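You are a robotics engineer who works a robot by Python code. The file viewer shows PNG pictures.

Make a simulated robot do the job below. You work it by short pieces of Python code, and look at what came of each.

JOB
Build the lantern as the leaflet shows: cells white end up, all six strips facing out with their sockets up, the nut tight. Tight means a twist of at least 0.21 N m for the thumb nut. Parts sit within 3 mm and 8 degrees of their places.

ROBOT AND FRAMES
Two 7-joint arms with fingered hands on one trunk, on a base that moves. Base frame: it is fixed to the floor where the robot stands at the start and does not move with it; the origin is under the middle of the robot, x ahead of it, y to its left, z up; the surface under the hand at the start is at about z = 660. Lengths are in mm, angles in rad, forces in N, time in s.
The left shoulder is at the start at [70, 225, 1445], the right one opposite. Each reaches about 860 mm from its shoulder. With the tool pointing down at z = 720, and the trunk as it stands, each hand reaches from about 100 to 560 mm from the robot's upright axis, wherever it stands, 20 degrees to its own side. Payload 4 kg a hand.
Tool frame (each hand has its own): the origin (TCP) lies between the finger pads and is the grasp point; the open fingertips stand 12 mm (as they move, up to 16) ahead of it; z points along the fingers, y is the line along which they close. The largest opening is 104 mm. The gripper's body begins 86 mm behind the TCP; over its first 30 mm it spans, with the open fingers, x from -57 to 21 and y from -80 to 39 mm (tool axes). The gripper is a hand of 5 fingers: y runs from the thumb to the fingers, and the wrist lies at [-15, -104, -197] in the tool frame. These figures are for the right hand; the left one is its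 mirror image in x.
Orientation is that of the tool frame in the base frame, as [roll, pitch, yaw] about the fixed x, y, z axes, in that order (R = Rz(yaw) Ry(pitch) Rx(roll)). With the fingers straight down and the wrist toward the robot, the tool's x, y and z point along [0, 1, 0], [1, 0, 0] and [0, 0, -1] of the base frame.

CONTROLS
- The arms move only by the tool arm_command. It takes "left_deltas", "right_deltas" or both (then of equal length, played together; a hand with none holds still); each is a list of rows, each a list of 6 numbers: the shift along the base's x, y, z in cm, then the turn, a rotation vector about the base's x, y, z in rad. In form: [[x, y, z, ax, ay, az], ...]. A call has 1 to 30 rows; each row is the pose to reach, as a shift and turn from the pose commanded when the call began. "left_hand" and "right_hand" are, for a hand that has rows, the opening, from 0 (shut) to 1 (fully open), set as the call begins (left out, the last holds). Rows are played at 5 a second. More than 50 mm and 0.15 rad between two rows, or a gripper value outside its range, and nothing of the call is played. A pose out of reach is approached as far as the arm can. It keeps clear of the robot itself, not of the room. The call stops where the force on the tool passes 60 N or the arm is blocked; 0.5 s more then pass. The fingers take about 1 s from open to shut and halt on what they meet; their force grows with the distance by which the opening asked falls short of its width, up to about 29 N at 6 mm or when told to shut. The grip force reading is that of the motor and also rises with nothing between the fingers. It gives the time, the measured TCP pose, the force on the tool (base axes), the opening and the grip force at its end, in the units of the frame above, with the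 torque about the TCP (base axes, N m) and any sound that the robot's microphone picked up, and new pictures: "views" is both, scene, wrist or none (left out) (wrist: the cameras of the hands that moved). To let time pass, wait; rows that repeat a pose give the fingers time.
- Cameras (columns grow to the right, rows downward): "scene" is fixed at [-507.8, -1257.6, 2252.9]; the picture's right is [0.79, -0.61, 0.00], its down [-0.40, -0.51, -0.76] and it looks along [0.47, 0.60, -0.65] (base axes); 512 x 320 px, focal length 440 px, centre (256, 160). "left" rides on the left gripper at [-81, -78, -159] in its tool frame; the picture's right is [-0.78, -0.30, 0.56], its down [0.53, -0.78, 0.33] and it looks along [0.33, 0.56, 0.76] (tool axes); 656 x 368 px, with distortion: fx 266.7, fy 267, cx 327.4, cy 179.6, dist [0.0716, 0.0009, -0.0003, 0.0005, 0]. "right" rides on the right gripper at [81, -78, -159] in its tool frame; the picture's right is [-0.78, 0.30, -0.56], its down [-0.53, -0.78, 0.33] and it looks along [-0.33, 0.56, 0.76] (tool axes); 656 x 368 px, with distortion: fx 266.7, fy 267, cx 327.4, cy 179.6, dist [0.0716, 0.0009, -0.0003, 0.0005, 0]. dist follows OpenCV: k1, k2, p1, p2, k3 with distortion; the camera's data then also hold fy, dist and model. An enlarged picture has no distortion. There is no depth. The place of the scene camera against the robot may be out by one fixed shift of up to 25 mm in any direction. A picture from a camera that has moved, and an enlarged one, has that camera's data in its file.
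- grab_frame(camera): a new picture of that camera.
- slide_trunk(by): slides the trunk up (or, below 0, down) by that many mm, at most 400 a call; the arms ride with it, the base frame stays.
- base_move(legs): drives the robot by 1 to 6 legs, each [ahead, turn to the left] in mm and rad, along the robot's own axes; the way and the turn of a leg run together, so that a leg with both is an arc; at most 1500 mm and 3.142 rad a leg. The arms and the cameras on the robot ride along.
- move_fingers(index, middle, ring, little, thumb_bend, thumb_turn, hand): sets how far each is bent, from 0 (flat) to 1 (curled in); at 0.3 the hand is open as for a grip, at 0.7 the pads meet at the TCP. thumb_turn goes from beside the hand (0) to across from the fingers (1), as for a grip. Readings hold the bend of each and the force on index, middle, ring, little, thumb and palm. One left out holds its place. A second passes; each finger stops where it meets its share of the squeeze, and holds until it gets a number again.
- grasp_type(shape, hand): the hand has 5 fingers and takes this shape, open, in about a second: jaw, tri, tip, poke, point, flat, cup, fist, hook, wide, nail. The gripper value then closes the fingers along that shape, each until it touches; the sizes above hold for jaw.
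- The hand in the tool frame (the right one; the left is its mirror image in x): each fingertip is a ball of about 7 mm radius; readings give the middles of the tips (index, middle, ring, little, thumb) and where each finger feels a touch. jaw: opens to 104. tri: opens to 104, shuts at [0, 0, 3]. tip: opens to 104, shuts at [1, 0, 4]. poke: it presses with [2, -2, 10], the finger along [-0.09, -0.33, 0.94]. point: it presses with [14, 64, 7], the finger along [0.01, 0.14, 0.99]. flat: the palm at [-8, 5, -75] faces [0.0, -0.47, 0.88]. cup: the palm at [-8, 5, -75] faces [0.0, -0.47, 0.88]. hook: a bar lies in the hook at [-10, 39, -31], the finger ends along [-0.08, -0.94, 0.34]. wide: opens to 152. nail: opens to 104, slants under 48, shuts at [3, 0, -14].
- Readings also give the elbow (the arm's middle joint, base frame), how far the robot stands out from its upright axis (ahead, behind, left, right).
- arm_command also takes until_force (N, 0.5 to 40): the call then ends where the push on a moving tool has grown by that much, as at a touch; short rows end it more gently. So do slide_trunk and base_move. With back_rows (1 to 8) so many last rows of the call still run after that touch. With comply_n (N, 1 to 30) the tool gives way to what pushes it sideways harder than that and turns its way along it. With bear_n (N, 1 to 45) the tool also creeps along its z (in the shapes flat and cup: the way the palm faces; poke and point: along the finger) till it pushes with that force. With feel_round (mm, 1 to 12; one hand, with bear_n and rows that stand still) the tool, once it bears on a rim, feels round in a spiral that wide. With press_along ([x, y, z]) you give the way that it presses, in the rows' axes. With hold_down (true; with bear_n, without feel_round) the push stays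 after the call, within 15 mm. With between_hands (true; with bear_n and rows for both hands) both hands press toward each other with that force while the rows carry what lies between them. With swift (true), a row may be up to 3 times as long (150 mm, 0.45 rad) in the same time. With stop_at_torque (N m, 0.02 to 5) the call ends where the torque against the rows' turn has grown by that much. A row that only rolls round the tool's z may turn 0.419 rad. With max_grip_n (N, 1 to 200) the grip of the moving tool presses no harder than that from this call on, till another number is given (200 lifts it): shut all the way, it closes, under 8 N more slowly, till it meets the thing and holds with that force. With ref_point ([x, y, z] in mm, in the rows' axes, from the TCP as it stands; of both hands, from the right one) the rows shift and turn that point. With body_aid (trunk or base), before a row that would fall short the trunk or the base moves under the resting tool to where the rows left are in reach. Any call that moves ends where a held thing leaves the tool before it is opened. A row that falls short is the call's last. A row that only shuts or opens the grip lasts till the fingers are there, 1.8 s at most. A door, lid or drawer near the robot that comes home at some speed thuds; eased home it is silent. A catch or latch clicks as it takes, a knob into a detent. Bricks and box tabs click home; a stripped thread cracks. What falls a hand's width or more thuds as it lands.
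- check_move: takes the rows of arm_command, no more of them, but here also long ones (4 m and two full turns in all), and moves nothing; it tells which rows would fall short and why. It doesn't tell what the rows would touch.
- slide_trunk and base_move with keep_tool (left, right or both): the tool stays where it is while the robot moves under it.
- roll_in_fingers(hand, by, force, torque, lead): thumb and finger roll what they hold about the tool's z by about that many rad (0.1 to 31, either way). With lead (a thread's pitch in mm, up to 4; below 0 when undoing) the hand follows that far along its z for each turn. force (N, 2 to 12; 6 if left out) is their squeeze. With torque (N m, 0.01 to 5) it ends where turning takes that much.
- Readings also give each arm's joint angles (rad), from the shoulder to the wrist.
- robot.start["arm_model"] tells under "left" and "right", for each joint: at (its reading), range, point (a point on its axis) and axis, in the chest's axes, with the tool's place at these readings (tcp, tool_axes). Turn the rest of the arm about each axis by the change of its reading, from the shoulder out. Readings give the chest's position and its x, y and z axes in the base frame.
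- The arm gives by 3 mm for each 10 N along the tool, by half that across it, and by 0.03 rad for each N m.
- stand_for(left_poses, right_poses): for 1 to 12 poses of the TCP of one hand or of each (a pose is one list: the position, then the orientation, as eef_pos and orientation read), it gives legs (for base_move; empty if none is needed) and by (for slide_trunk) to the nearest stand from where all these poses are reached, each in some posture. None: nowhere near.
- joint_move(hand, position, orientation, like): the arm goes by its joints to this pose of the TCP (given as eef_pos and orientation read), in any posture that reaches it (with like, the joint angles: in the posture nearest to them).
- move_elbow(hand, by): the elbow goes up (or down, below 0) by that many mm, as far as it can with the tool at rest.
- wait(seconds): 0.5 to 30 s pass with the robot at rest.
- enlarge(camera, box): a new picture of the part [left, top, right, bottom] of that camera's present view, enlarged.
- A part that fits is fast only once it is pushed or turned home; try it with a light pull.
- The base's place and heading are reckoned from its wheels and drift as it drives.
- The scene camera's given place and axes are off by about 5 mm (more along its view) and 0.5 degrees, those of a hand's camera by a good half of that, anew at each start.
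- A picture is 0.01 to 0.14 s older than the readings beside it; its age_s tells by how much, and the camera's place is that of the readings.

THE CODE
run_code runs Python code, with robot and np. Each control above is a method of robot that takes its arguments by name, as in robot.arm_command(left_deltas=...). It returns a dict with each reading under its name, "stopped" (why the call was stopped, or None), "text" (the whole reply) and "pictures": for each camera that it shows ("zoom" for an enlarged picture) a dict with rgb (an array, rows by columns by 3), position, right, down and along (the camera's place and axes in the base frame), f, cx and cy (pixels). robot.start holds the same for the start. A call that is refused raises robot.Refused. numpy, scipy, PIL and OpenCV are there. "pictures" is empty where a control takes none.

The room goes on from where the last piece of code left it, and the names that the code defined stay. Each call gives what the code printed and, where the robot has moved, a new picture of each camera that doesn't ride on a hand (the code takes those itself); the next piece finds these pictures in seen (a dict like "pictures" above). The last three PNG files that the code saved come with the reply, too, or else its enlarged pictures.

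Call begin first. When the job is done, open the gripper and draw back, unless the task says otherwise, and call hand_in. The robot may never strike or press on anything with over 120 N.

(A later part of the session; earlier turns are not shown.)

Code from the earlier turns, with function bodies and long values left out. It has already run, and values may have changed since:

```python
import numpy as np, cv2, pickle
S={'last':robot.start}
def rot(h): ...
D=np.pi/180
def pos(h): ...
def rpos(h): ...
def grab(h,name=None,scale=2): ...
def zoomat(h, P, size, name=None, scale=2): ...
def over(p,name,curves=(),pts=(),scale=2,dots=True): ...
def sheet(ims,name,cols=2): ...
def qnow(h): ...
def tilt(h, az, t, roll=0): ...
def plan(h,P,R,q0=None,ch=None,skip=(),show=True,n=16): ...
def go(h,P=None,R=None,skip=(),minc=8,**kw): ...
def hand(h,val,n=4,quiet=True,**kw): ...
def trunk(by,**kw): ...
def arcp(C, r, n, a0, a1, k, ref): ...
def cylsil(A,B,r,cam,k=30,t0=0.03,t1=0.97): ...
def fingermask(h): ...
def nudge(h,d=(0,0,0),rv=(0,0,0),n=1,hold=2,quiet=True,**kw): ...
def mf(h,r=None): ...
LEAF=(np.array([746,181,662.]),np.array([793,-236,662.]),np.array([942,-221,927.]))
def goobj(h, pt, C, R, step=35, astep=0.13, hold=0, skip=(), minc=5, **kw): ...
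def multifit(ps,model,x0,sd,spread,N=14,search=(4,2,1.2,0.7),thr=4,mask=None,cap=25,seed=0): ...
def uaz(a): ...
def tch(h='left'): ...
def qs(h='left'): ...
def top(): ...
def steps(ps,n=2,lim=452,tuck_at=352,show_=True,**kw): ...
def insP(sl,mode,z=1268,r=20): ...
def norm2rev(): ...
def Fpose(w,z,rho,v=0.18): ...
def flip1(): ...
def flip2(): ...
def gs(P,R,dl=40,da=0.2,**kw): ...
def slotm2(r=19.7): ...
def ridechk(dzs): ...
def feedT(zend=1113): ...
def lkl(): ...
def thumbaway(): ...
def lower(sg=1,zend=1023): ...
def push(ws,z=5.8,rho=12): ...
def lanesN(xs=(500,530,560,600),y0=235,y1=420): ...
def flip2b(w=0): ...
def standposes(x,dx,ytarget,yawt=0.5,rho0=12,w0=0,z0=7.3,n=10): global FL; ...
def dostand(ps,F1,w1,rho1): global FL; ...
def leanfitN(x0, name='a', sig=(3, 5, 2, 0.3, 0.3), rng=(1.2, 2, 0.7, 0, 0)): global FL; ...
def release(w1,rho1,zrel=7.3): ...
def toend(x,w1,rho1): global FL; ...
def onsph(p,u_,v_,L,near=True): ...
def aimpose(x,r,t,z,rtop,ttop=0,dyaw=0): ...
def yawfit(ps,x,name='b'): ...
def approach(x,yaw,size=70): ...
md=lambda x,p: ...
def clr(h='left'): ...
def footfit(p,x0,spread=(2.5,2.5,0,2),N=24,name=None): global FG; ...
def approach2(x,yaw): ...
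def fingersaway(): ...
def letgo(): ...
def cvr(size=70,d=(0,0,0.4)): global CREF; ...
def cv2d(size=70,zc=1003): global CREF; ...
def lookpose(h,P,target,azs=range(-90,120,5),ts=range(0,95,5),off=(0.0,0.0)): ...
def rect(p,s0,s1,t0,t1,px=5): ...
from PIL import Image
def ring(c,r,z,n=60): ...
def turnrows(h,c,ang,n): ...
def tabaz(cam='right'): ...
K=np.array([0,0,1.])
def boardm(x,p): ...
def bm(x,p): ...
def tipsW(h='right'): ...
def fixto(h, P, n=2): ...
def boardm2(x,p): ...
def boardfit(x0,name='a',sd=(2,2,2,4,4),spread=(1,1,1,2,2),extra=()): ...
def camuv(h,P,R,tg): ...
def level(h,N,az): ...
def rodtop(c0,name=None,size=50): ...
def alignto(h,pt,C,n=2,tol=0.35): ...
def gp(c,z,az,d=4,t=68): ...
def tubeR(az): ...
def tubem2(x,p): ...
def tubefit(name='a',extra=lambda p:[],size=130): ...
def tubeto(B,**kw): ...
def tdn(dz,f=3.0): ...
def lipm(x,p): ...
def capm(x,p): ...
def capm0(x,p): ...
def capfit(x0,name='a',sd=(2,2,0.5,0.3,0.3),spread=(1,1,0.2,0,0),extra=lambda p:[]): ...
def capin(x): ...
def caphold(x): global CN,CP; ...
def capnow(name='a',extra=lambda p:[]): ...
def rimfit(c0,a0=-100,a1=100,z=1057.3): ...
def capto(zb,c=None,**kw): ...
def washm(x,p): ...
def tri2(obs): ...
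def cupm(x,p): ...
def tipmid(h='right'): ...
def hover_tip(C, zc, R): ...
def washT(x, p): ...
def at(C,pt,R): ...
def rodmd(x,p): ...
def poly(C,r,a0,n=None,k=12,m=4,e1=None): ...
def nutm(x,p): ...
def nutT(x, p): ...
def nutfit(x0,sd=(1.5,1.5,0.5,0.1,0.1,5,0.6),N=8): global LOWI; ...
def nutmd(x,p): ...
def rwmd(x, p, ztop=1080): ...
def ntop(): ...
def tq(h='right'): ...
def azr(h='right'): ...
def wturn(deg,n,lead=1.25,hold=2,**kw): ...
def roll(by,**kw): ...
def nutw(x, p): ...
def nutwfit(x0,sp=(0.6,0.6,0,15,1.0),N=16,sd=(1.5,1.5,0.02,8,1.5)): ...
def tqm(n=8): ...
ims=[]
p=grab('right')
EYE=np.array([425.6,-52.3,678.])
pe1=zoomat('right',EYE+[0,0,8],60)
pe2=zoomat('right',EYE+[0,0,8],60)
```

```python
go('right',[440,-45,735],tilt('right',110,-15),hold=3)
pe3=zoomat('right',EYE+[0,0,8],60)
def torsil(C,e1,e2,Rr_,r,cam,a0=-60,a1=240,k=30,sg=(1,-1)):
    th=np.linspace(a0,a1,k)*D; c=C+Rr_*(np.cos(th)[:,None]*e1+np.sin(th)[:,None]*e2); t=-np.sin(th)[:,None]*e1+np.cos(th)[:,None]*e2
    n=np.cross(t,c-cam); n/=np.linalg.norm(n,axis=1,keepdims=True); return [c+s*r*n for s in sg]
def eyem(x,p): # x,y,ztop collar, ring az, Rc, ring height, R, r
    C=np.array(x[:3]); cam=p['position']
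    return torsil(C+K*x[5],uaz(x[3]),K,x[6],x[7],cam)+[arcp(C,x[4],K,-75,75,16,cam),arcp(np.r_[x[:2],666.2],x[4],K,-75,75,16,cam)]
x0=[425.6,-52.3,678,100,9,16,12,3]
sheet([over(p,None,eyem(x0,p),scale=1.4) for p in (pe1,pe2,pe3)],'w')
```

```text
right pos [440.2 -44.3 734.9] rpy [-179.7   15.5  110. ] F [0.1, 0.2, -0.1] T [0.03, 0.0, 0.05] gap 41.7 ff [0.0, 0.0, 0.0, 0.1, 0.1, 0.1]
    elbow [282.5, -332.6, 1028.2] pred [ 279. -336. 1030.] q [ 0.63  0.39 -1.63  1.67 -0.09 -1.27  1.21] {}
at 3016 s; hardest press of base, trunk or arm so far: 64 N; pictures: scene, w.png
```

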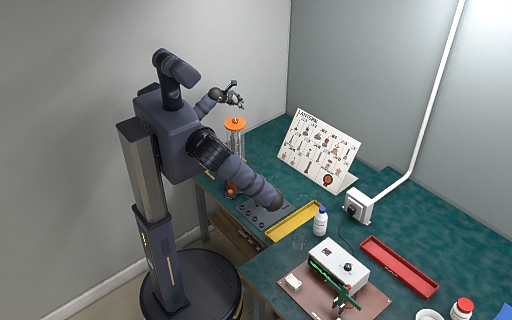

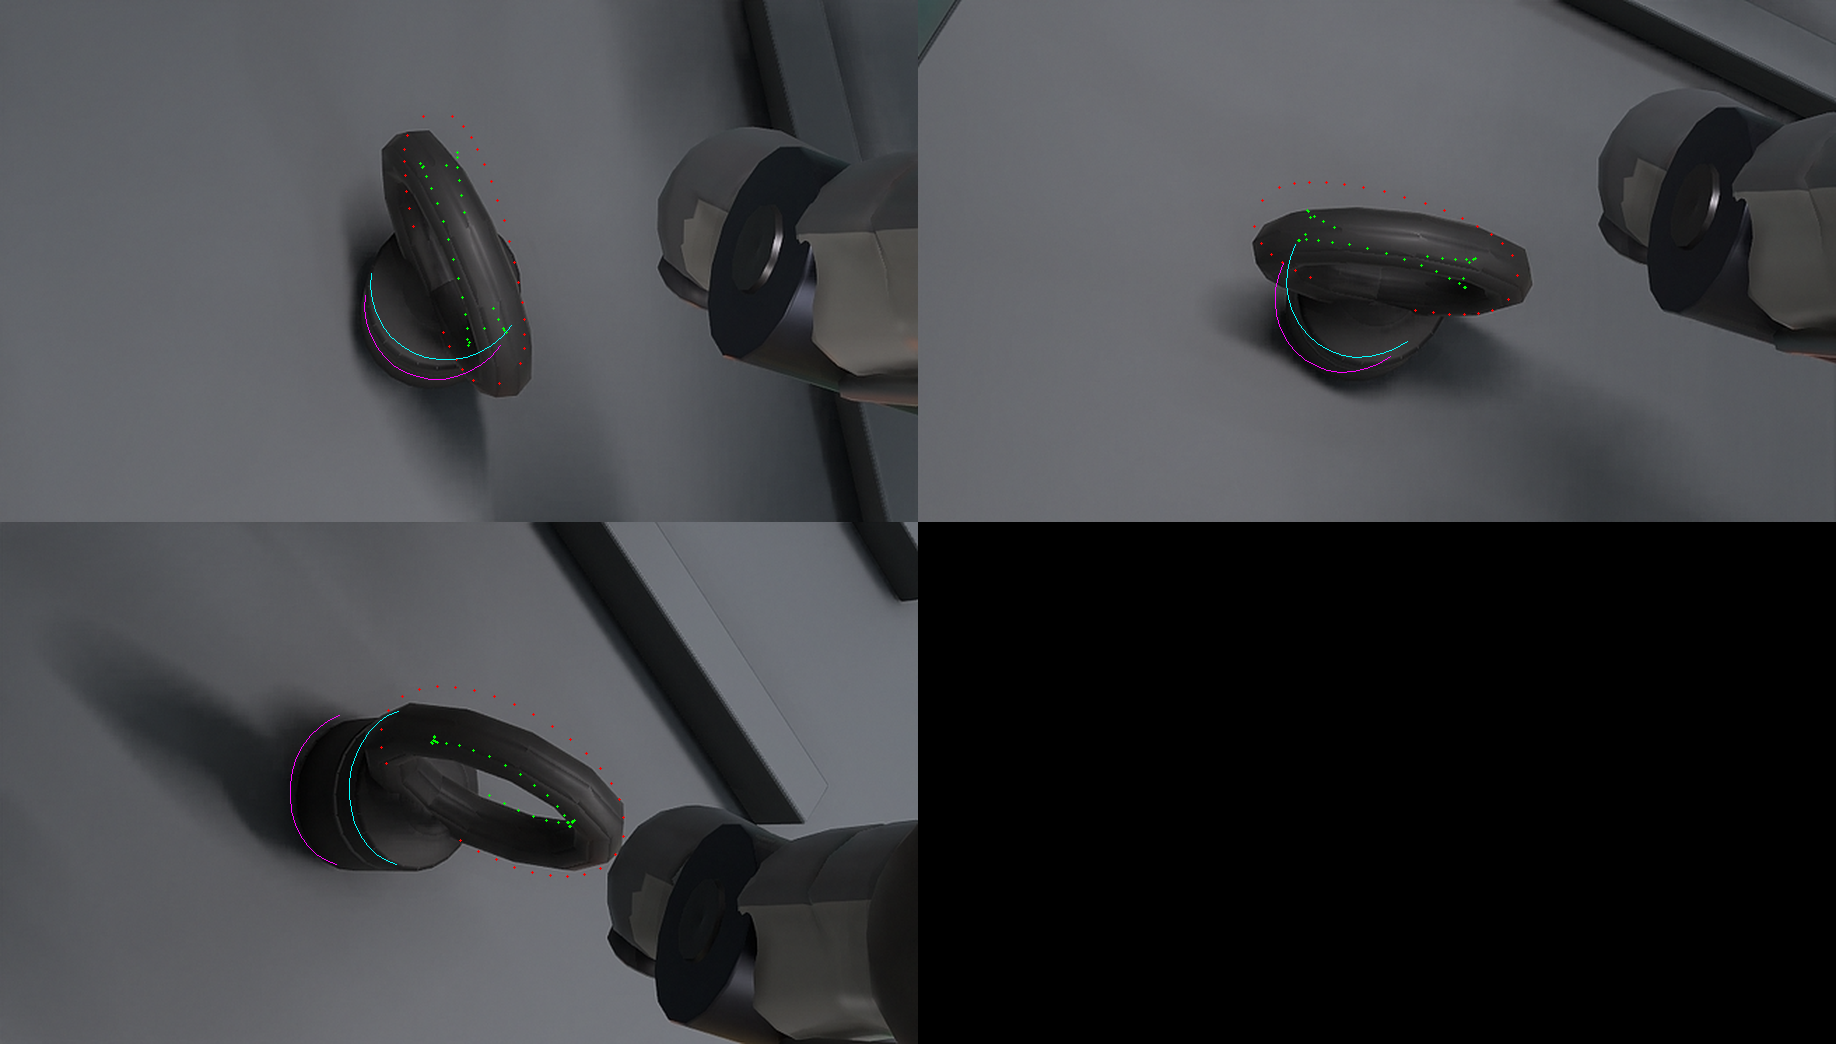

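```python
xe=multifit([pe1,pe2,pe3],eyem,[424.7,-52.8,678,107,9,15.5,12,2.7],(2,2,2,6,1,2,1,0.5),(0.5,0.5,0.7,3,0.2,0.7,0.3,0.1),N=10,search=(1.5,1,0.6),thr=5)
sheet([over(p,None,eyem(xe,p),scale=1.4) for p in (pe1,pe2,pe3)],'w')
for azx in (xe[3],): plan('right',[424.5,-52.8,679],tilt('right',azx,0),skip=('table',))
```

```text
scores [3013, 2910, 2894, 2879, 2869, 2856]
   edgefit [424.66 -53.69 675.94 108.5    9.62  18.03  12.44   2.86] inl [29, 15, 4, 8, 28, 21, 9, 10, 5, 8, 7, 5]
plan right [424.5 -52.8 679. ] q [ 0.54  0.48 -1.59  1.55 -0.12 -0.88  1.39] elb [ 250. -362. 1023.] err 0.000 marg 0.73 {'tube': 56, 'cap': 50}
at 3016 s; hardest press of base, trunk or arm so far: 64 N; pictures: w.png
```

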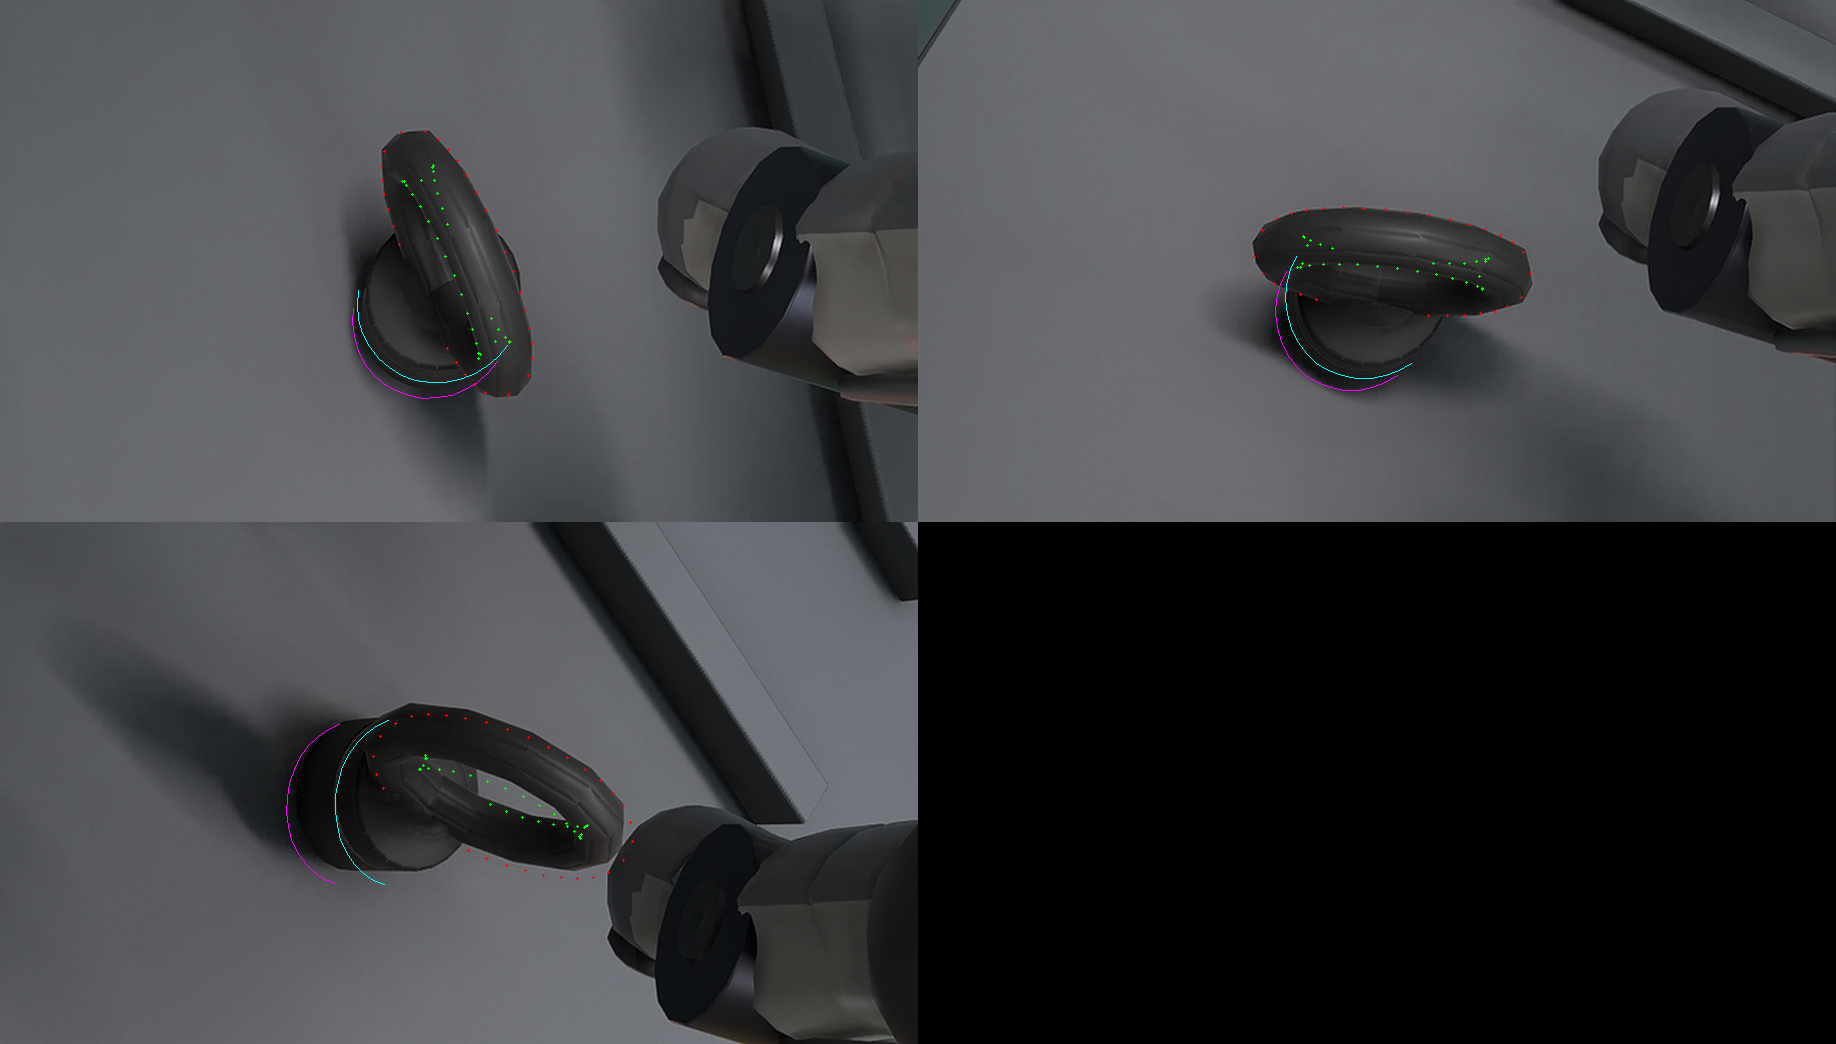

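```python
EYE=np.array([424.8,-53.2,679.5]); Re=tilt('right',108.5,0)
hand('right',0.3,n=4,max_grip_n=200); print(S['last']['right_fingertips'])
ET=np.array([-0.2,1.5,0.0])  # collar top centre in tool
go('right',at(EYE+[0,0,50],ET,Re),Re)
go('right',at(EYE+[0,0,10],ET,Re),Re,skip=('table',),hold=3,until_force=3,step=10)
def eyeT(x,p): # collar top centre in tool, tilt a,b, ring angle from tool x
    R=p['R']; C=p['tcp']+R@x[:3]; n=R@np.array([x[3],x[4],-1.]); n/=np.linalg.norm(n); cam=p['position']
    e1=R@np.array([np.cos(x[5]*D),np.sin(x[5]*D),0]); e1-=n*(e1@n); e1/=np.linalg.norm(e1)
    return torsil(C+n*14.5,e1,n,12.2,2.85,cam,a0=-40,a1=220)+[arcp(C,8.9,n,-85,85,16,cam),arcp(C-n*13.4,8.9,n,-80,80,16,cam)]+cylsil(C-n*13,C-n*1,8.9,cam,k=8)
def eyefit(x0,sd=(1.5,1.5,0.3,0.1,0.1,6),sp=(.7,.7,0.1,.03,.03,3),N=12,size=55,mask=True):
    p=zoomat('right',pos('right')+rot('right')@(np.array(x0[:3])+[0,0,-6]),size); m=fingermask('right') if mask else None
    x=multifit([p],eyeT,x0,sd,sp,N=N,search=(1.5,1,0.5),mask=m,thr=3)
    q=dict(p); q['rgb']=np.clip(255*(p['rgb']/255.)**0.6,0,255).astype(np.uint8)
    ims.append(over(q,None,eyeT(x,p),scale=1.4)); return x
ims=[]; xe=eyefit([-0.2,1.5,10,0,0,0],sd=(1.5,1.5,0.3,0.01,0.01,6),sp=(.7,.7,0.1,0,0,3)); sheet(ims,'w',cols=1)
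```

```text
[[8.1, 22.5, 3.5], [-7.7, 21.6, 4.1], [-25.3, -6.7, -54.7], [-36.1, -8.1, -61.9], [0.7, -24.5, 2.7]]
right pos [422.6 -52.6 729.2] rpy [179.7  -0.2 108.4] F [0.2, -0.7, 0.0] T [0.01, -0.05, 0.03] gap 31.1 ff [0.0, 0.0, 0.0, 0.0, 0.0, 0.1]
    elbow [256.4, -380.2, 1038.7] pred [ 256. -382. 1039.] q [ 0.59  0.55 -1.58  1.74 -0.05 -1.    1.34] {}
right pos [422.3 -52.8 688.2] rpy [-179.9    0.2  108.7] F [-0.7, 0.4, 0.5] T [-0.03, 0.01, 0.0] gap 31.1 ff [0.0, 0.1, 0.1, 0.0, 0.0, 0.1]
    elbow [252.5, -368.6, 1025.3] pred [ 250. -367. 1026.] q [ 0.55  0.5  -1.59  1.59 -0.11 -0.91  1.37] {}
   scores [1802, 1716, 1715, 1714, 1714, 1710]
   edgefit [-1.54  3.08 10.06  0.01 -0.02  1.9 ] inl [18, 29, 12, 16, 8, 3]
at 3021 s; hardest press of base, trunk or arm so far: 64 N; pictures: scene, w.png
```

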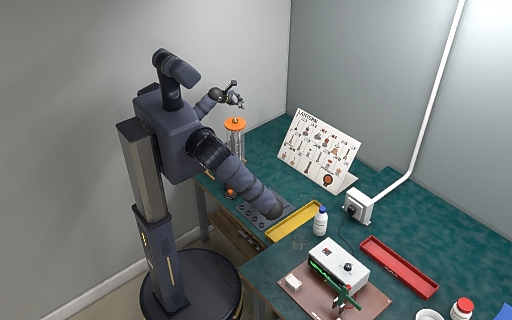

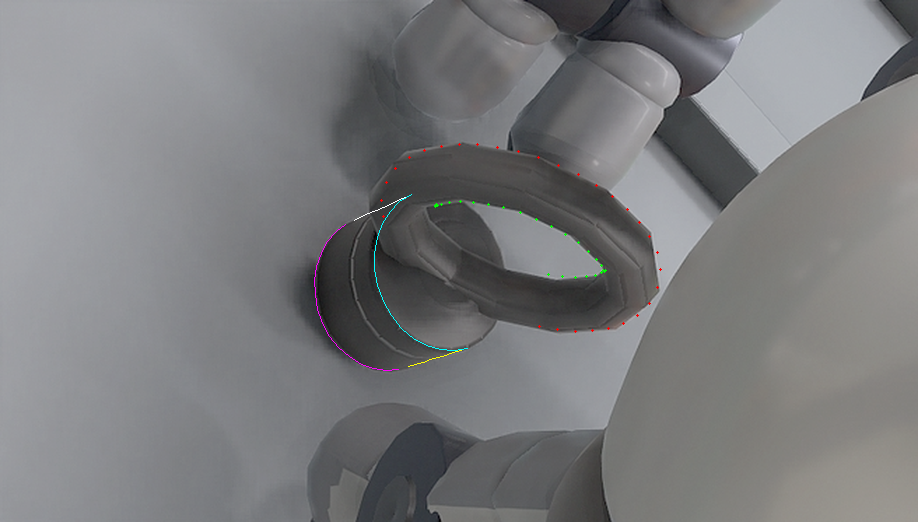

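```python
print(pos('right'),rpos('right'))
d=rot('right')@np.array([-0.8,1.0,0]); d[2]=679.8-(0.5*pos('right')[2]+0.5*rpos('right')[2])
r=nudge('right',d,n=6,hold=3,quiet=False,until_force=2)
ims=[]; xe=eyefit([-0.2,1.5,0.3,0,0,1],sd=(1.5,1.5,0.1,0.01,0.01,6),sp=(.7,.7,0.0,0,0,3))
r=hand('right',0,n=12,quiet=False,max_grip_n=7); tch('right')
xe1=eyefit([-0.2,1.5,0.3,0,0,1],sd=(1.5,1.5,0.1,0.1,0.1,6)); sheet(ims,'w')
```

```text
[423.17 -53.39 689.31] [422.3 -52.8 688.2]
right pos [425.2 -52.4 680.7] rpy [-179.9    0.2  108.7] F [0.8, -0.8, -0.2] T [0.03, -0.02, -0.03] gap 31.1 ff [0.0, 0.1, 0.1, 0.0, 0.0, 0.1]
   scores [1157, 1094, 1088, 1025, 934, 926]
   edgefit [ 0.2   0.18  0.34  0.05 -0.03 -1.37] inl [21, 25, 13, 15, 7, 4]
right pos [425.3 -52.5 680.8] rpy [-179.9    0.1  108.7] F [-0.2, -0.4, -0.5] T [0.01, -0.01, 0.01] gap 11.2 ff [1.9, 3.1, 0.1, 0.0, 4.7, 0.0]
   tips [[8.6, 11.9, 4.1], [-8.8, 12.2, 3.9]] [-0.3, -13.6, 3.2] touch [[5.7, 7.0, 4.5], [-6.0, 8.0, 3.7], None, None, [-0.3, -8.1, 3.0]] ff [1.9, 3.1, 0.1, 0.0, 4.7, 0.0]
   scores [1194, 1175, 1173, 1171, 1167, 1165]
   edgefit [ 0.26  0.15  0.29  0.03 -0.01  2.95] inl [17, 23, 5, 9, 0, 3]
at 3026 s; hardest press of base, trunk or arm so far: 64 N; pictures: scene, w.png
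```

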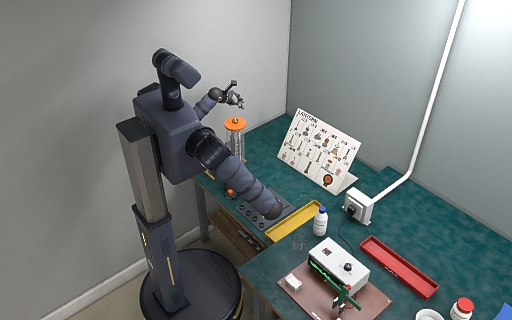

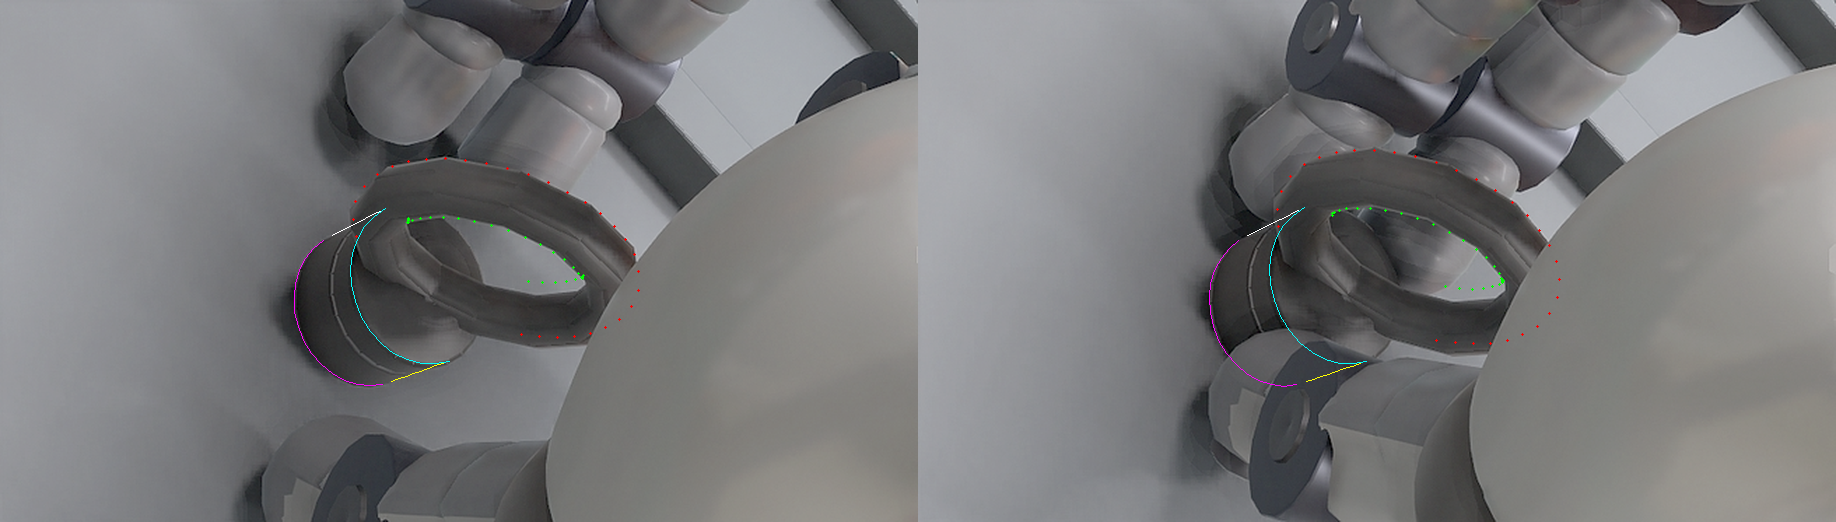

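```python
r=hand('right',0,n=4,max_grip_n=9); tch('right')
r=nudge('right',(0,0,40),n=5,hold=2,quiet=False); tch('right')
ims=[]; xe2=eyefit([0.2,0.2,0.3,0.03,-0.01,2],sd=(1.5,1.5,0.1,0.1,0.1,6))
go('right',[420,-90,800],tilt('right',130,0),step=20,astep=0.08)
ridechk([160]); top()
go('right',[420,-90,1080],tilt('right',145,0),step=20,astep=0.08)
go('right',[420,-40,1135],tilt('right',150,0),step=20,astep=0.08); tch('right')
ET=np.array([0.0,0.45,0.5]); Rr=tilt('right',150,0)
go('right',at([431.2,123.4,1135],ET,Rr),Rr,step=18,skip=('rod',),hold=3); tch('right')
xe3=eyefit(list(xe2),sd=(1.5,1.5,0.1,0.1,0.1,6)); sheet(ims,'w')
```

```text
tips [[8.6, 11.9, 4.1], [-8.8, 12.2, 3.9]] [-0.3, -13.6, 3.2] touch [[4.8, 7.9, 4.0], [-5.3, 8.1, 4.2], None, None, [-0.6, -8.0, 2.8]] ff [2.5, 4.2, 0.0, 0.0, 5.9, 0.1]
right pos [425.5 -53.  721.8] rpy [-179.9    0.1  108.7] F [0.1, -0.1, 0.3] T [0.0, 0.02, 0.0] gap 11.3 ff [2.1, 4.3, 0.0, 0.0, 5.3, 0.0]
   tips [[8.6, 11.9, 4.1], [-8.8, 12.2, 3.9]] [-0.3, -13.6, 3.2] touch [[5.5, 8.4, 3.7], [-6.3, 7.7, 3.3], None, None, [0.2, -8.7, 2.5]] ff [2.1, 4.3, 0.0, 0.0, 5.3, 0.0]
   scores [1296, 1286, 1286, 1286, 1284, 1283]
   edgefit [ 0.15  0.07  0.04  0.03 -0.01  2.31] inl [18, 25, 6, 9, 0, 4]
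right pos [418.9 -89.3 799.7] rpy [179.9  -0.3 130.1] F [0.0, 0.1, -1.1] T [-0.01, -0.04, 0.01] gap 11.4 ff [1.6, 4.0, 0.0, 0.0, 5.3, 0.1]
    elbow [279.5, -448.2, 1115.5] pred [ 278. -447. 1116.] q [ 0.84  0.79 -1.71  1.98  0.24 -0.77  0.99] {}
160 [{'wall': 67}, {}]
left pos [ 609.9  319.8 1150.1] rpy [179.9  40.2 152.1] F [-0.1, -0.7, -0.1] T [-0.01, 0.01, 0.01] gap 32.3 ff [0.0, 0.0, 0.0, 0.0, 0.0, 0.0]
right pos [420.2 -88.5 959.2] rpy [179.9  -0.4 130. ] F [0.1, 0.0, -0.6] T [0.0, -0.02, -0.04] gap 11.4 ff [1.6, 3.8, 0.1, 0.0, 5.3, 0.1]
   chest [27.5, -1.0, 1439.6] [-937.0, 3.0]
right pos [ 418.9  -90.5 1078.6] rpy [179.9   0.3 145. ] F [-0.3, 0.3, -0.9] T [-0.01, 0.01, -0.05] gap 11.4 ff [1.8, 3.9, 0.1, 0.0, 5.4, 0.0]
    elbow [299.2, -471.6, 1359.9] pred [ 301. -474. 1364.] q [ 1.21  0.91 -1.78  2.21  0.7  -0.77  0.63] {}
right pos [ 420.6  -39.7 1135.1] rpy [-179.7   -0.3  150.2] F [-0.7, 0.1, -0.9] T [-0.01, 0.02, 0.01] gap 11.3 ff [1.6, 4.0, 0.0, 0.0, 5.2, 0.0]
    elbow [340.6, -440.1, 1385.9] pred [ 338. -442. 1385.] q [ 1.36  0.76 -1.75  2.23  0.9  -0.85  0.61] {}
   tips [[8.2, 12.2, 4.2], [-8.9, 11.9, 3.2]] [-0.3, -13.6, 3.2] touch [[4.9, 7.4, 3.8], [-7.2, 8.5, 3.4], None, None, [0.3, -8.2, 2.8]] ff [1.6, 4.0, 0.0, 0.0, 5.2, 0.0]
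right pos [ 431.7  121.4 1137. ] rpy [-180.     0.1  150.1] F [0.2, 0.1, 0.6] T [0.01, -0.01, 0.01] gap 13.0 ff [1.9, 3.4, 0.1, 0.0, 5.1, 0.0]
    elbow [410.6, -283.7, 1362.6] pred [ 410. -284. 1359.] q [ 1.33  0.23 -1.68  1.91  0.84 -1.01  0.8 ] {}
   tips [[8.2, 11.4, 3.7], [-8.9, 11.9, 3.2]] [-1.3, -13.8, 1.0] touch [[4.7, 6.7, 4.1], [-6.7, 8.4, 3.8], None, None, [0.2, -7.4, 2.9]] ff [1.9, 3.4, 0.1, 0.0, 5.1, 0.0]
   scores [1273, 1256, 1247, 1246, 1211, 1199]
   edgefit [-0.43  0.54  0.03  0.06  0.01  2.62] inl [15, 21, 5, 9, 0, 3]
at 3038 s; hardest press of base, trunk or arm so far: 64 N; pictures: scene, w.png
```

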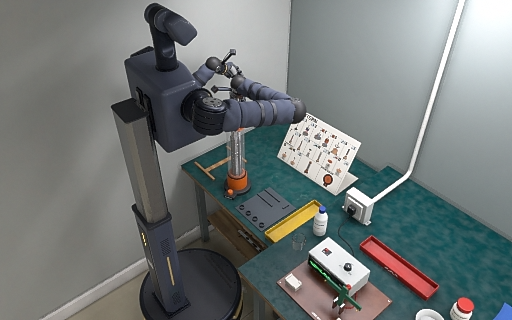

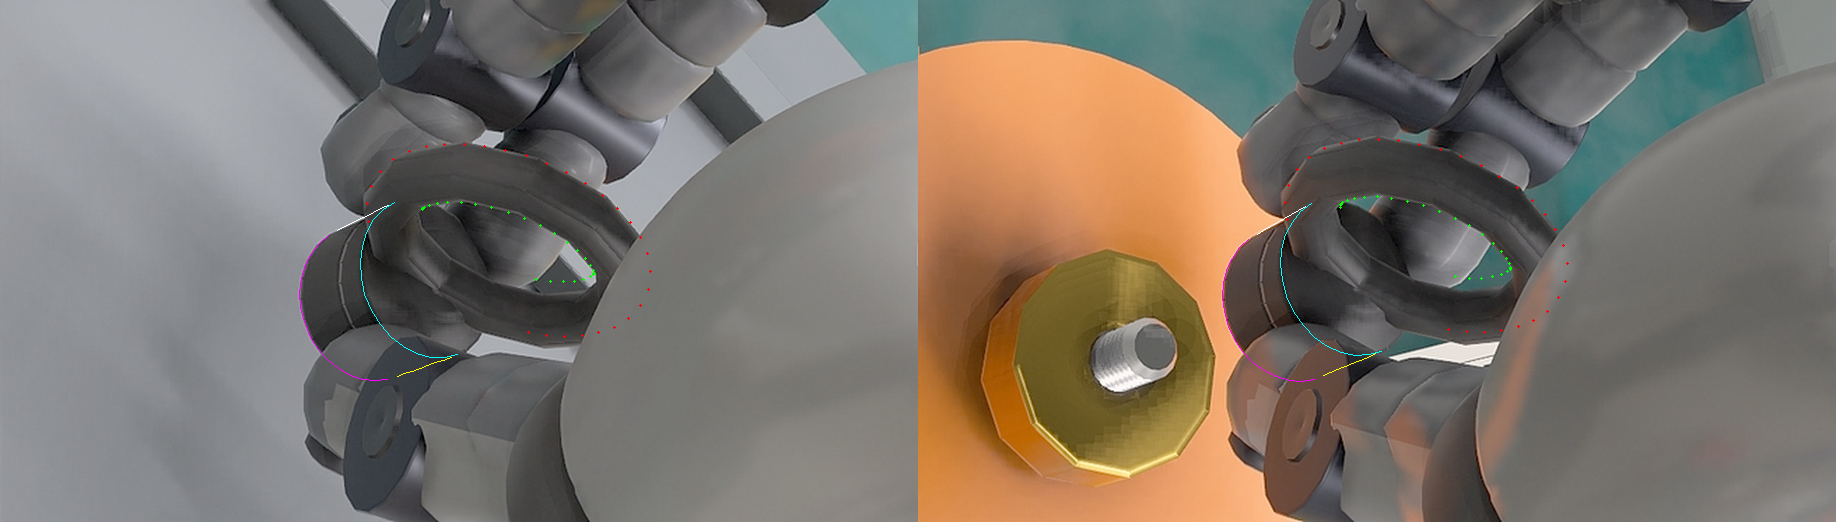

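```python
q=qnow('right')
for az in (180,210,240,270,290):
    q,out,err=plan('right',[431,123.5,1105],tilt('right',az,0),q0=q,skip=('rod',))
q=qnow('right')
for az in (120,100,90,80):
    q,out,err=plan('right',[431,123.5,1100],tilt('right',az,0),q0=q,skip=('rod',))
EB=np.array([-1.0,0.5,13.6]); Cb=np.array([431.2,123.4,1106])
goobj('right',EB,Cb,tilt('right',150,0),step=8,hold=3,skip=('rod',))
def nutw2(x,p):
    C=np.array(x[:3]); return poly(C,14.6,x[3])+cylsil(C+K*1.0,C+K*6,3.95,p['position'],k=8)
def maskE(h='right'):
    m=fingermask(h); P,R=pos(h),rot(h); Cs=np.array([P+R@(EB+[0,0,-z]) for z in (3,8,13,22)])
    def mm(p,X):
        o=p['position']; d=X-o; L=np.linalg.norm(d,axis=1); d=d/L[:,None]; v=Cs-o; t=d@v.T
        dist=np.sqrt(np.maximum((v*v).sum(1)[None]-t*t,0)); return m(p,X)|((dist<10.5)&(t<L[:,None])).any(1)
    return mm
def nutfit2(x0=(431.2,123.4,1084,0),N=12):
    p=zoomat('right',np.array(x0[:3])+[0,0,10],55)
    x=multifit([p],nutw2,x0,(1.5,1.5,0.02,2),(0.8,0.8,0,1),N=N,search=(1.2,0.8,0.5),mask=maskE()); ims.append(over(p,None,nutw2(x,p),scale=1.4))
    print('   az %.0f'%azr(),'eye bottom',pos('right')+rot('right')@EB,'nut',x[:2]); return x
ims=[]; nutfit2()
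for az in (180,215): goobj('right',EB,Cb,tilt('right',az,0),step=10,astep=0.1,hold=3,skip=('rod',))
nutfit2(); qs('right'); tch('right'); sheet(ims,'w')
```

```text
plan right [ 431.   123.5 1105. ] q [ 1.37  0.22 -1.77  1.71  1.38 -0.72 -0.07] elb [ 413. -282. 1371.] err 0.000 marg 0.60 {'tube': 34, 'core': 49, 'strips': 49, 'board': 36, 'cap': 22}
plan right [ 431.   123.5 1105. ] q [ 1.31  0.14 -1.66  1.47  1.83 -0.98 -0.93] elb [ 412. -254. 1352.] err 0.000 marg 0.54 {'tube': 34, 'core': 49, 'strips': 49, 'board': 36, 'cap': 22}
plan right [ 431.   123.5 1105. ] q [ 1.29 -0.03 -1.62  1.19  1.97 -1.35 -1.5 ] elb [ 411. -199. 1349.] err 0.000 marg 0.38 {'tube': 34, 'core': 49, 'strips': 49, 'board': 36, 'cap': 22}
plan right [ 431.   123.5 1105. ] q [ 1.31 -0.22 -1.66  0.94  1.98 -1.66 -1.98] elb [ 401. -136. 1358.] err 0.000 marg 0.18 {'tube': 34, 'core': 49, 'strips': 49, 'board': 36, 'cap': 22}
plan right [ 431.   123.5 1105. ] q [ 1.33 -0.34 -1.71  0.82  1.92 -1.81 -2.3 ] elb [ 390. -100. 1365.] err 0.000 marg 0.06 {'tube': 34, 'core': 49, 'strips': 49, 'board': 36, 'cap': 22}
plan right [ 431.   123.5 1100. ] q [ 1.18  0.12 -1.68  1.89  0.53 -1.37  1.34] elb [ 399. -248. 1312.] err 0.000 marg 0.52 {'tube': 29, 'core': 44, 'strips': 44, 'board': 31, 'cap': 17}
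plan right [ 431.   123.5 1100. ] q [ 1.12  0.02 -1.65  1.84  0.47 -1.65  1.61] elb [ 391. -214. 1294.] err 0.000 marg 0.36 {'tube': 29, 'core': 44, 'strips': 44, 'board': 31, 'cap': 17}
plan right [ 431.   123.5 1100. ] q [ 1.09 -0.04 -1.63  1.79  0.45 -1.77  1.73] elb [ 385. -196. 1286.] err 0.000 marg 0.24 {'tube': 29, 'core': 44, 'strips': 44, 'board': 31, 'cap': 17}
plan right [ 431.   123.5 1100. ] q [ 1.06 -0.09 -1.6   1.73  0.44 -1.88  1.84] elb [ 379. -179. 1278.] err 0.000 marg 0.12 {'tube': 29, 'core': 44, 'strips': 44, 'board': 31, 'cap': 17}
   scores [789, 784, 779, 774, 774, 770]
   edgefit [ 430.85  122.64 1084.      0.17] inl [0, 0, 4, 4, 4, 3, 4, 4, 4, 2, 0, 0, 0, 2]
   az 150 eye bottom [ 431.38  123.84 1105.83] nut [430.85 122.64]
   scores [724, 724, 723, 721, 720, 717]
   edgefit [ 432.    122.91 1084.     -0.18] inl [0, 0, 0, 0, 3, 0, 0, 4, 4, 4, 4, 2, 1, 8]
   az 215 eye bottom [ 430.91  123.44 1106.  ] nut [432.   122.91]
     [412.5, -248.6, 1359.2] [1.321, 0.126, -1.637, 1.45, 1.883, -1.051, -1.012] out 397.0
   tips [[8.2, 11.4, 3.7], [-8.9, 11.9, 3.2]] [-1.0, -14.3, 3.1] touch [[5.1, 6.9, 3.4], [-6.7, 8.5, 2.3], None, None, [0.2, -8.1, 3.1]] ff [2.1, 3.6, 0.0, 0.0, 5.1, 0.0]
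at 3043 s; hardest press of base, trunk or arm so far: 64 N; pictures: scene, w.png
```

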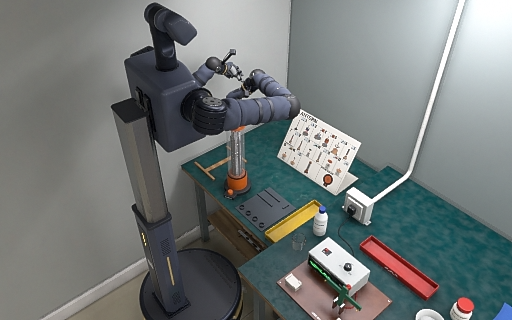

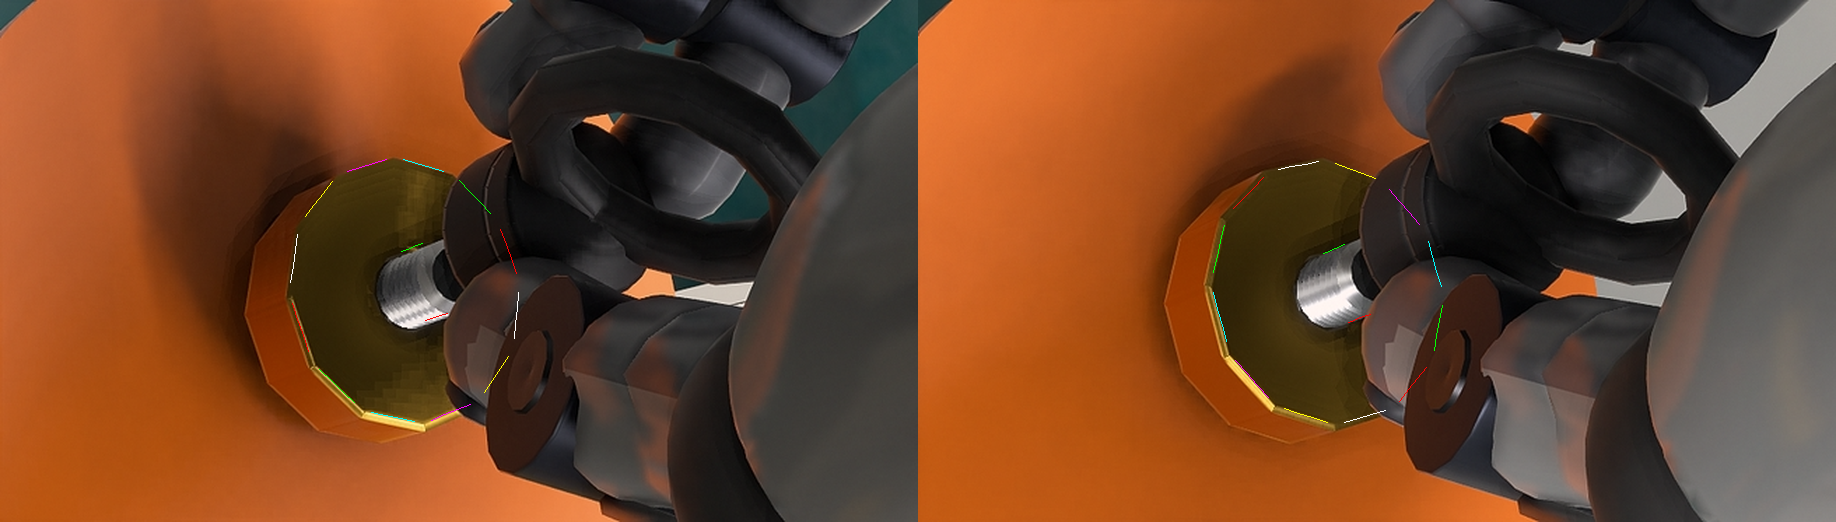

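```python
Cb=np.array([431.5,123.0,1106])
for az in (245,272): goobj('right',EB,Cb,tilt('right',az,0),step=10,astep=0.1,hold=3,skip=('rod',))
qs('right'); tch('right')
def nutw2(x,p):
    C=np.array(x[:3]); return poly(C,14.6,x[3])+cylsil(C+K*1.0,C+K*6,3.95,p['position'],k=12)+[s for s in poly(C-K*10.3,15.0,x[3]) if (s.mean(0)-C)[:2]@(p['position']-C)[:2]/np.linalg.norm((p['position']-C)[:2])>6]
def nutw2(x,p):
    C=np.array(x[:3]); u=(p['position']-np.array([431,123.4,0]))[:2]; u/=np.linalg.norm(u)
    idx=[i for i in range(12) if uaz(15+30*i)[:2]@u>0.45]; low=poly(C-K*10.3,15.0,x[3])
    return poly(C,14.6,x[3])+cylsil(C+K*1.0,C+K*6,3.95,p['position'],k=12)+[low[i] for i in idx]
ims=[]; xe=eyefit(list(xe3),sd=(1.5,1.5,0.1,0.1,0.1,6)); 
def ebot(x): n=np.array([x[3],x[4],-1.]); return x[:3]-n/np.linalg.norm(n)*13.4
print('EB',ebot(xe)); xn=nutfit2(); print('nut in tool',(xn[:3]-pos('right'))@rot('right')); sheet(ims,'w')
```

```text
[402.0, -134.0, 1367.1] [1.332, -0.223, -1.642, 0.946, 1.986, -1.696, -1.991] out 396.0
   tips [[8.7, 11.3, 3.9], [-8.9, 10.8, 2.4]] [-1.0, -14.3, 3.1] touch [[5.8, 6.2, 4.3], [-7.5, 6.8, 3.2], None, None, [0.1, -9.7, 2.4]] ff [1.9, 3.7, 0.0, 0.0, 5.4, 0.0]
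   scores [901, 899, 897, 876, 866, 854]
   edgefit [ 0.29 -0.06 -0.01  0.05  0.03  1.32] inl [15, 19, 6, 8, 0, 4]
EB [-0.42 -0.49 13.37]
   scores [1324, 1308, 1294, 1293, 1281, 1269]
   edgefit [ 431.18  123.24 1084.      0.8 ] inl [4, 0, 0, 0, 0, 0, 2, 1, 4, 4, 4, 4, 4, 10, 4, 4, 4, 4]
   az 272 eye bottom [ 431.46  123.03 1106.02] nut [431.18 123.24]
nut in tool [-1.24  0.59 35.62]
at 3047 s; hardest press of base, trunk or arm so far: 64 N; pictures: scene, w.png
```

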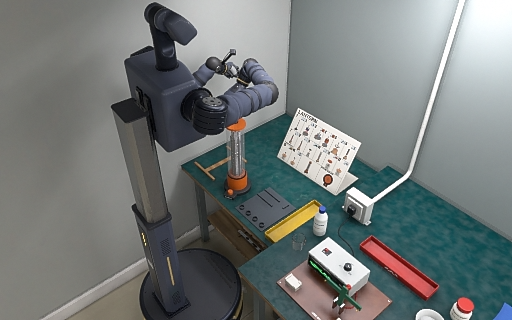

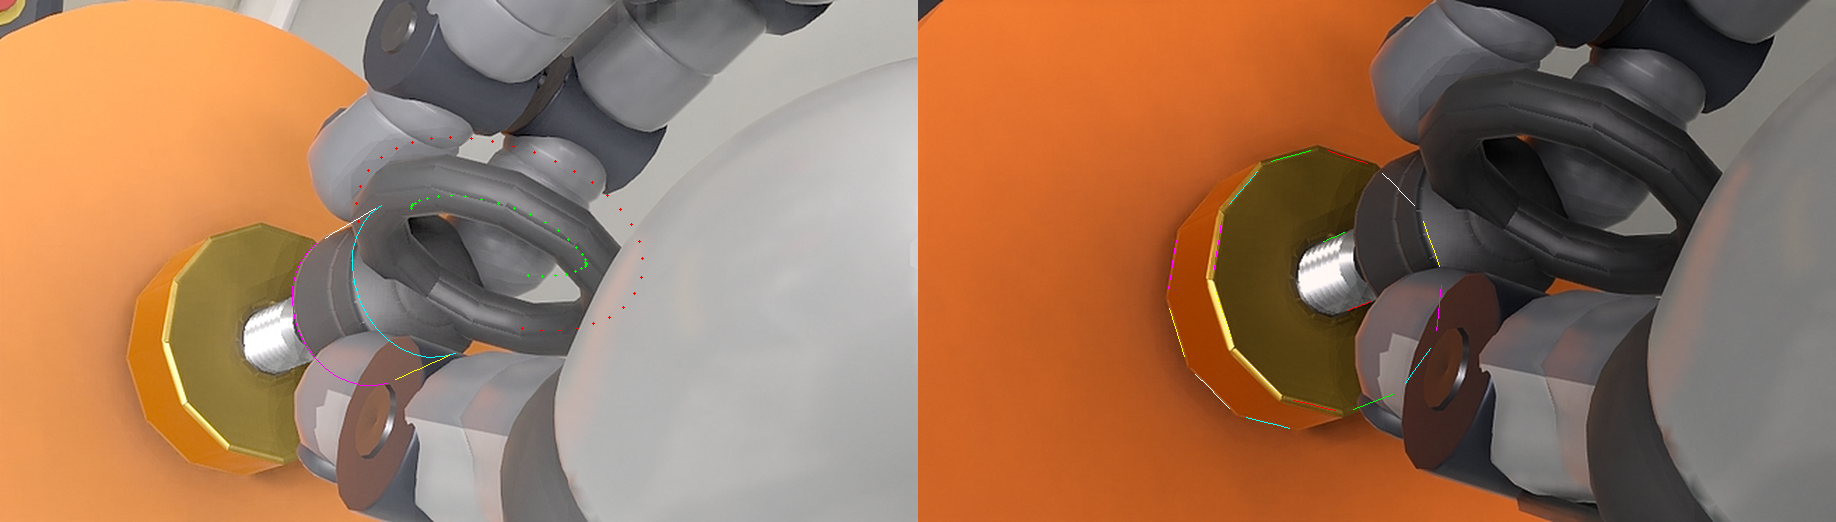

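```python
ims=[]; xe=eyefit([0,-0.6,0,0.0,-0.07,0],sd=(1.5,1.5,0.1,0.15,0.15,6),sp=(.7,.7,0.1,.05,.05,3),N=24); print('EB',ebot(xe)); sheet(ims,'w',cols=1)
```

```text
scores [1255, 1251, 1238, 1237, 1234, 1233]
   edgefit [ 0.14 -1.22 -0.12  0.02 -0.04  6.11] inl [16, 23, 6, 8, 0, 5]
EB [-0.18 -0.62 13.26]
at 3047 s; hardest press of base, trunk or arm so far: 64 N; pictures: w.png
```

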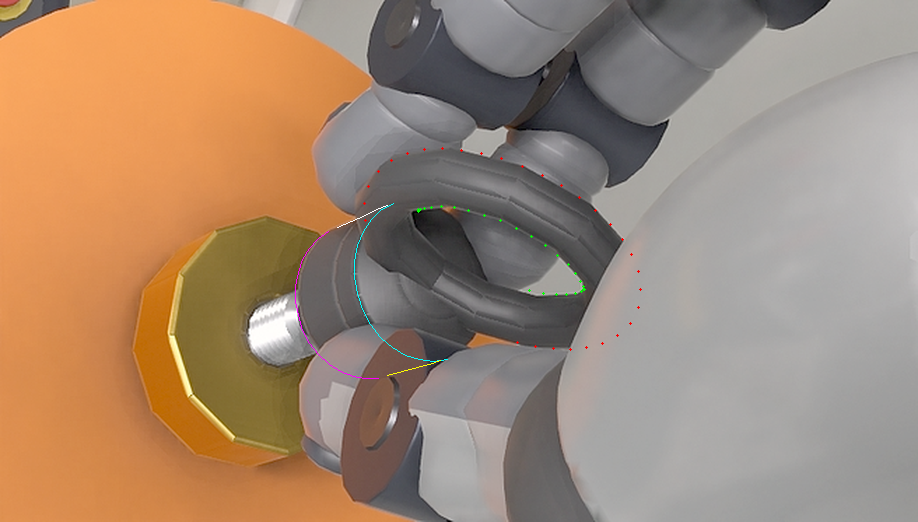

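```python
EB=np.array([-0.35,-0.35,13.4])
def eb(): return pos('right')+rot('right')@EB
nudge('right',np.array([431.2,123.3,1097.0])-eb(),n=5,hold=3)
ims=[]; xe=eyefit(list(xe),sd=(1.5,1.5,0.1,0.15,0.15,6),N=12); print('EB',ebot(xe))
xn=nutfit2(); print('nut in tool',(xn[:3]-pos('right'))@rot('right'),pos('right'),rpos('right')); sheet(ims,'w'); tch('right')
```

```text
scores [1221, 1217, 1216, 1213, 1211, 1210]
   edgefit [ 0.16 -0.58 -0.2   0.02 -0.02  7.91] inl [16, 24, 6, 8, 0, 4]
EB [-0.17 -0.26 13.19]
   scores [935, 935, 935, 934, 928, 924]
   edgefit [ 431.9   122.63 1084.      0.57] inl [3, 0, 0, 0, 0, 0, 3, 4, 4, 4, 4, 4, 0, 0, 3, 4, 4, 4]
   az 272 eye bottom [ 431.07  123.42 1097.02] nut [431.9  122.63]
nut in tool [ 0.43 -1.27 26.42] [ 430.84  123.1  1110.43] [ 429.9  124.1 1110.6]
   tips [[8.7, 11.3, 3.9], [-8.8, 12.0, 3.3]] [0.4, -14.0, 2.6] touch [[6.0, 6.7, 4.1], [-6.6, 7.5, 2.5], None, None, [-0.2, -7.6, 2.9]] ff [2.3, 3.7, 0.0, 0.0, 5.8, 0.1]
at 3049 s; hardest press of base, trunk or arm so far: 64 N; pictures: scene, w.png
```

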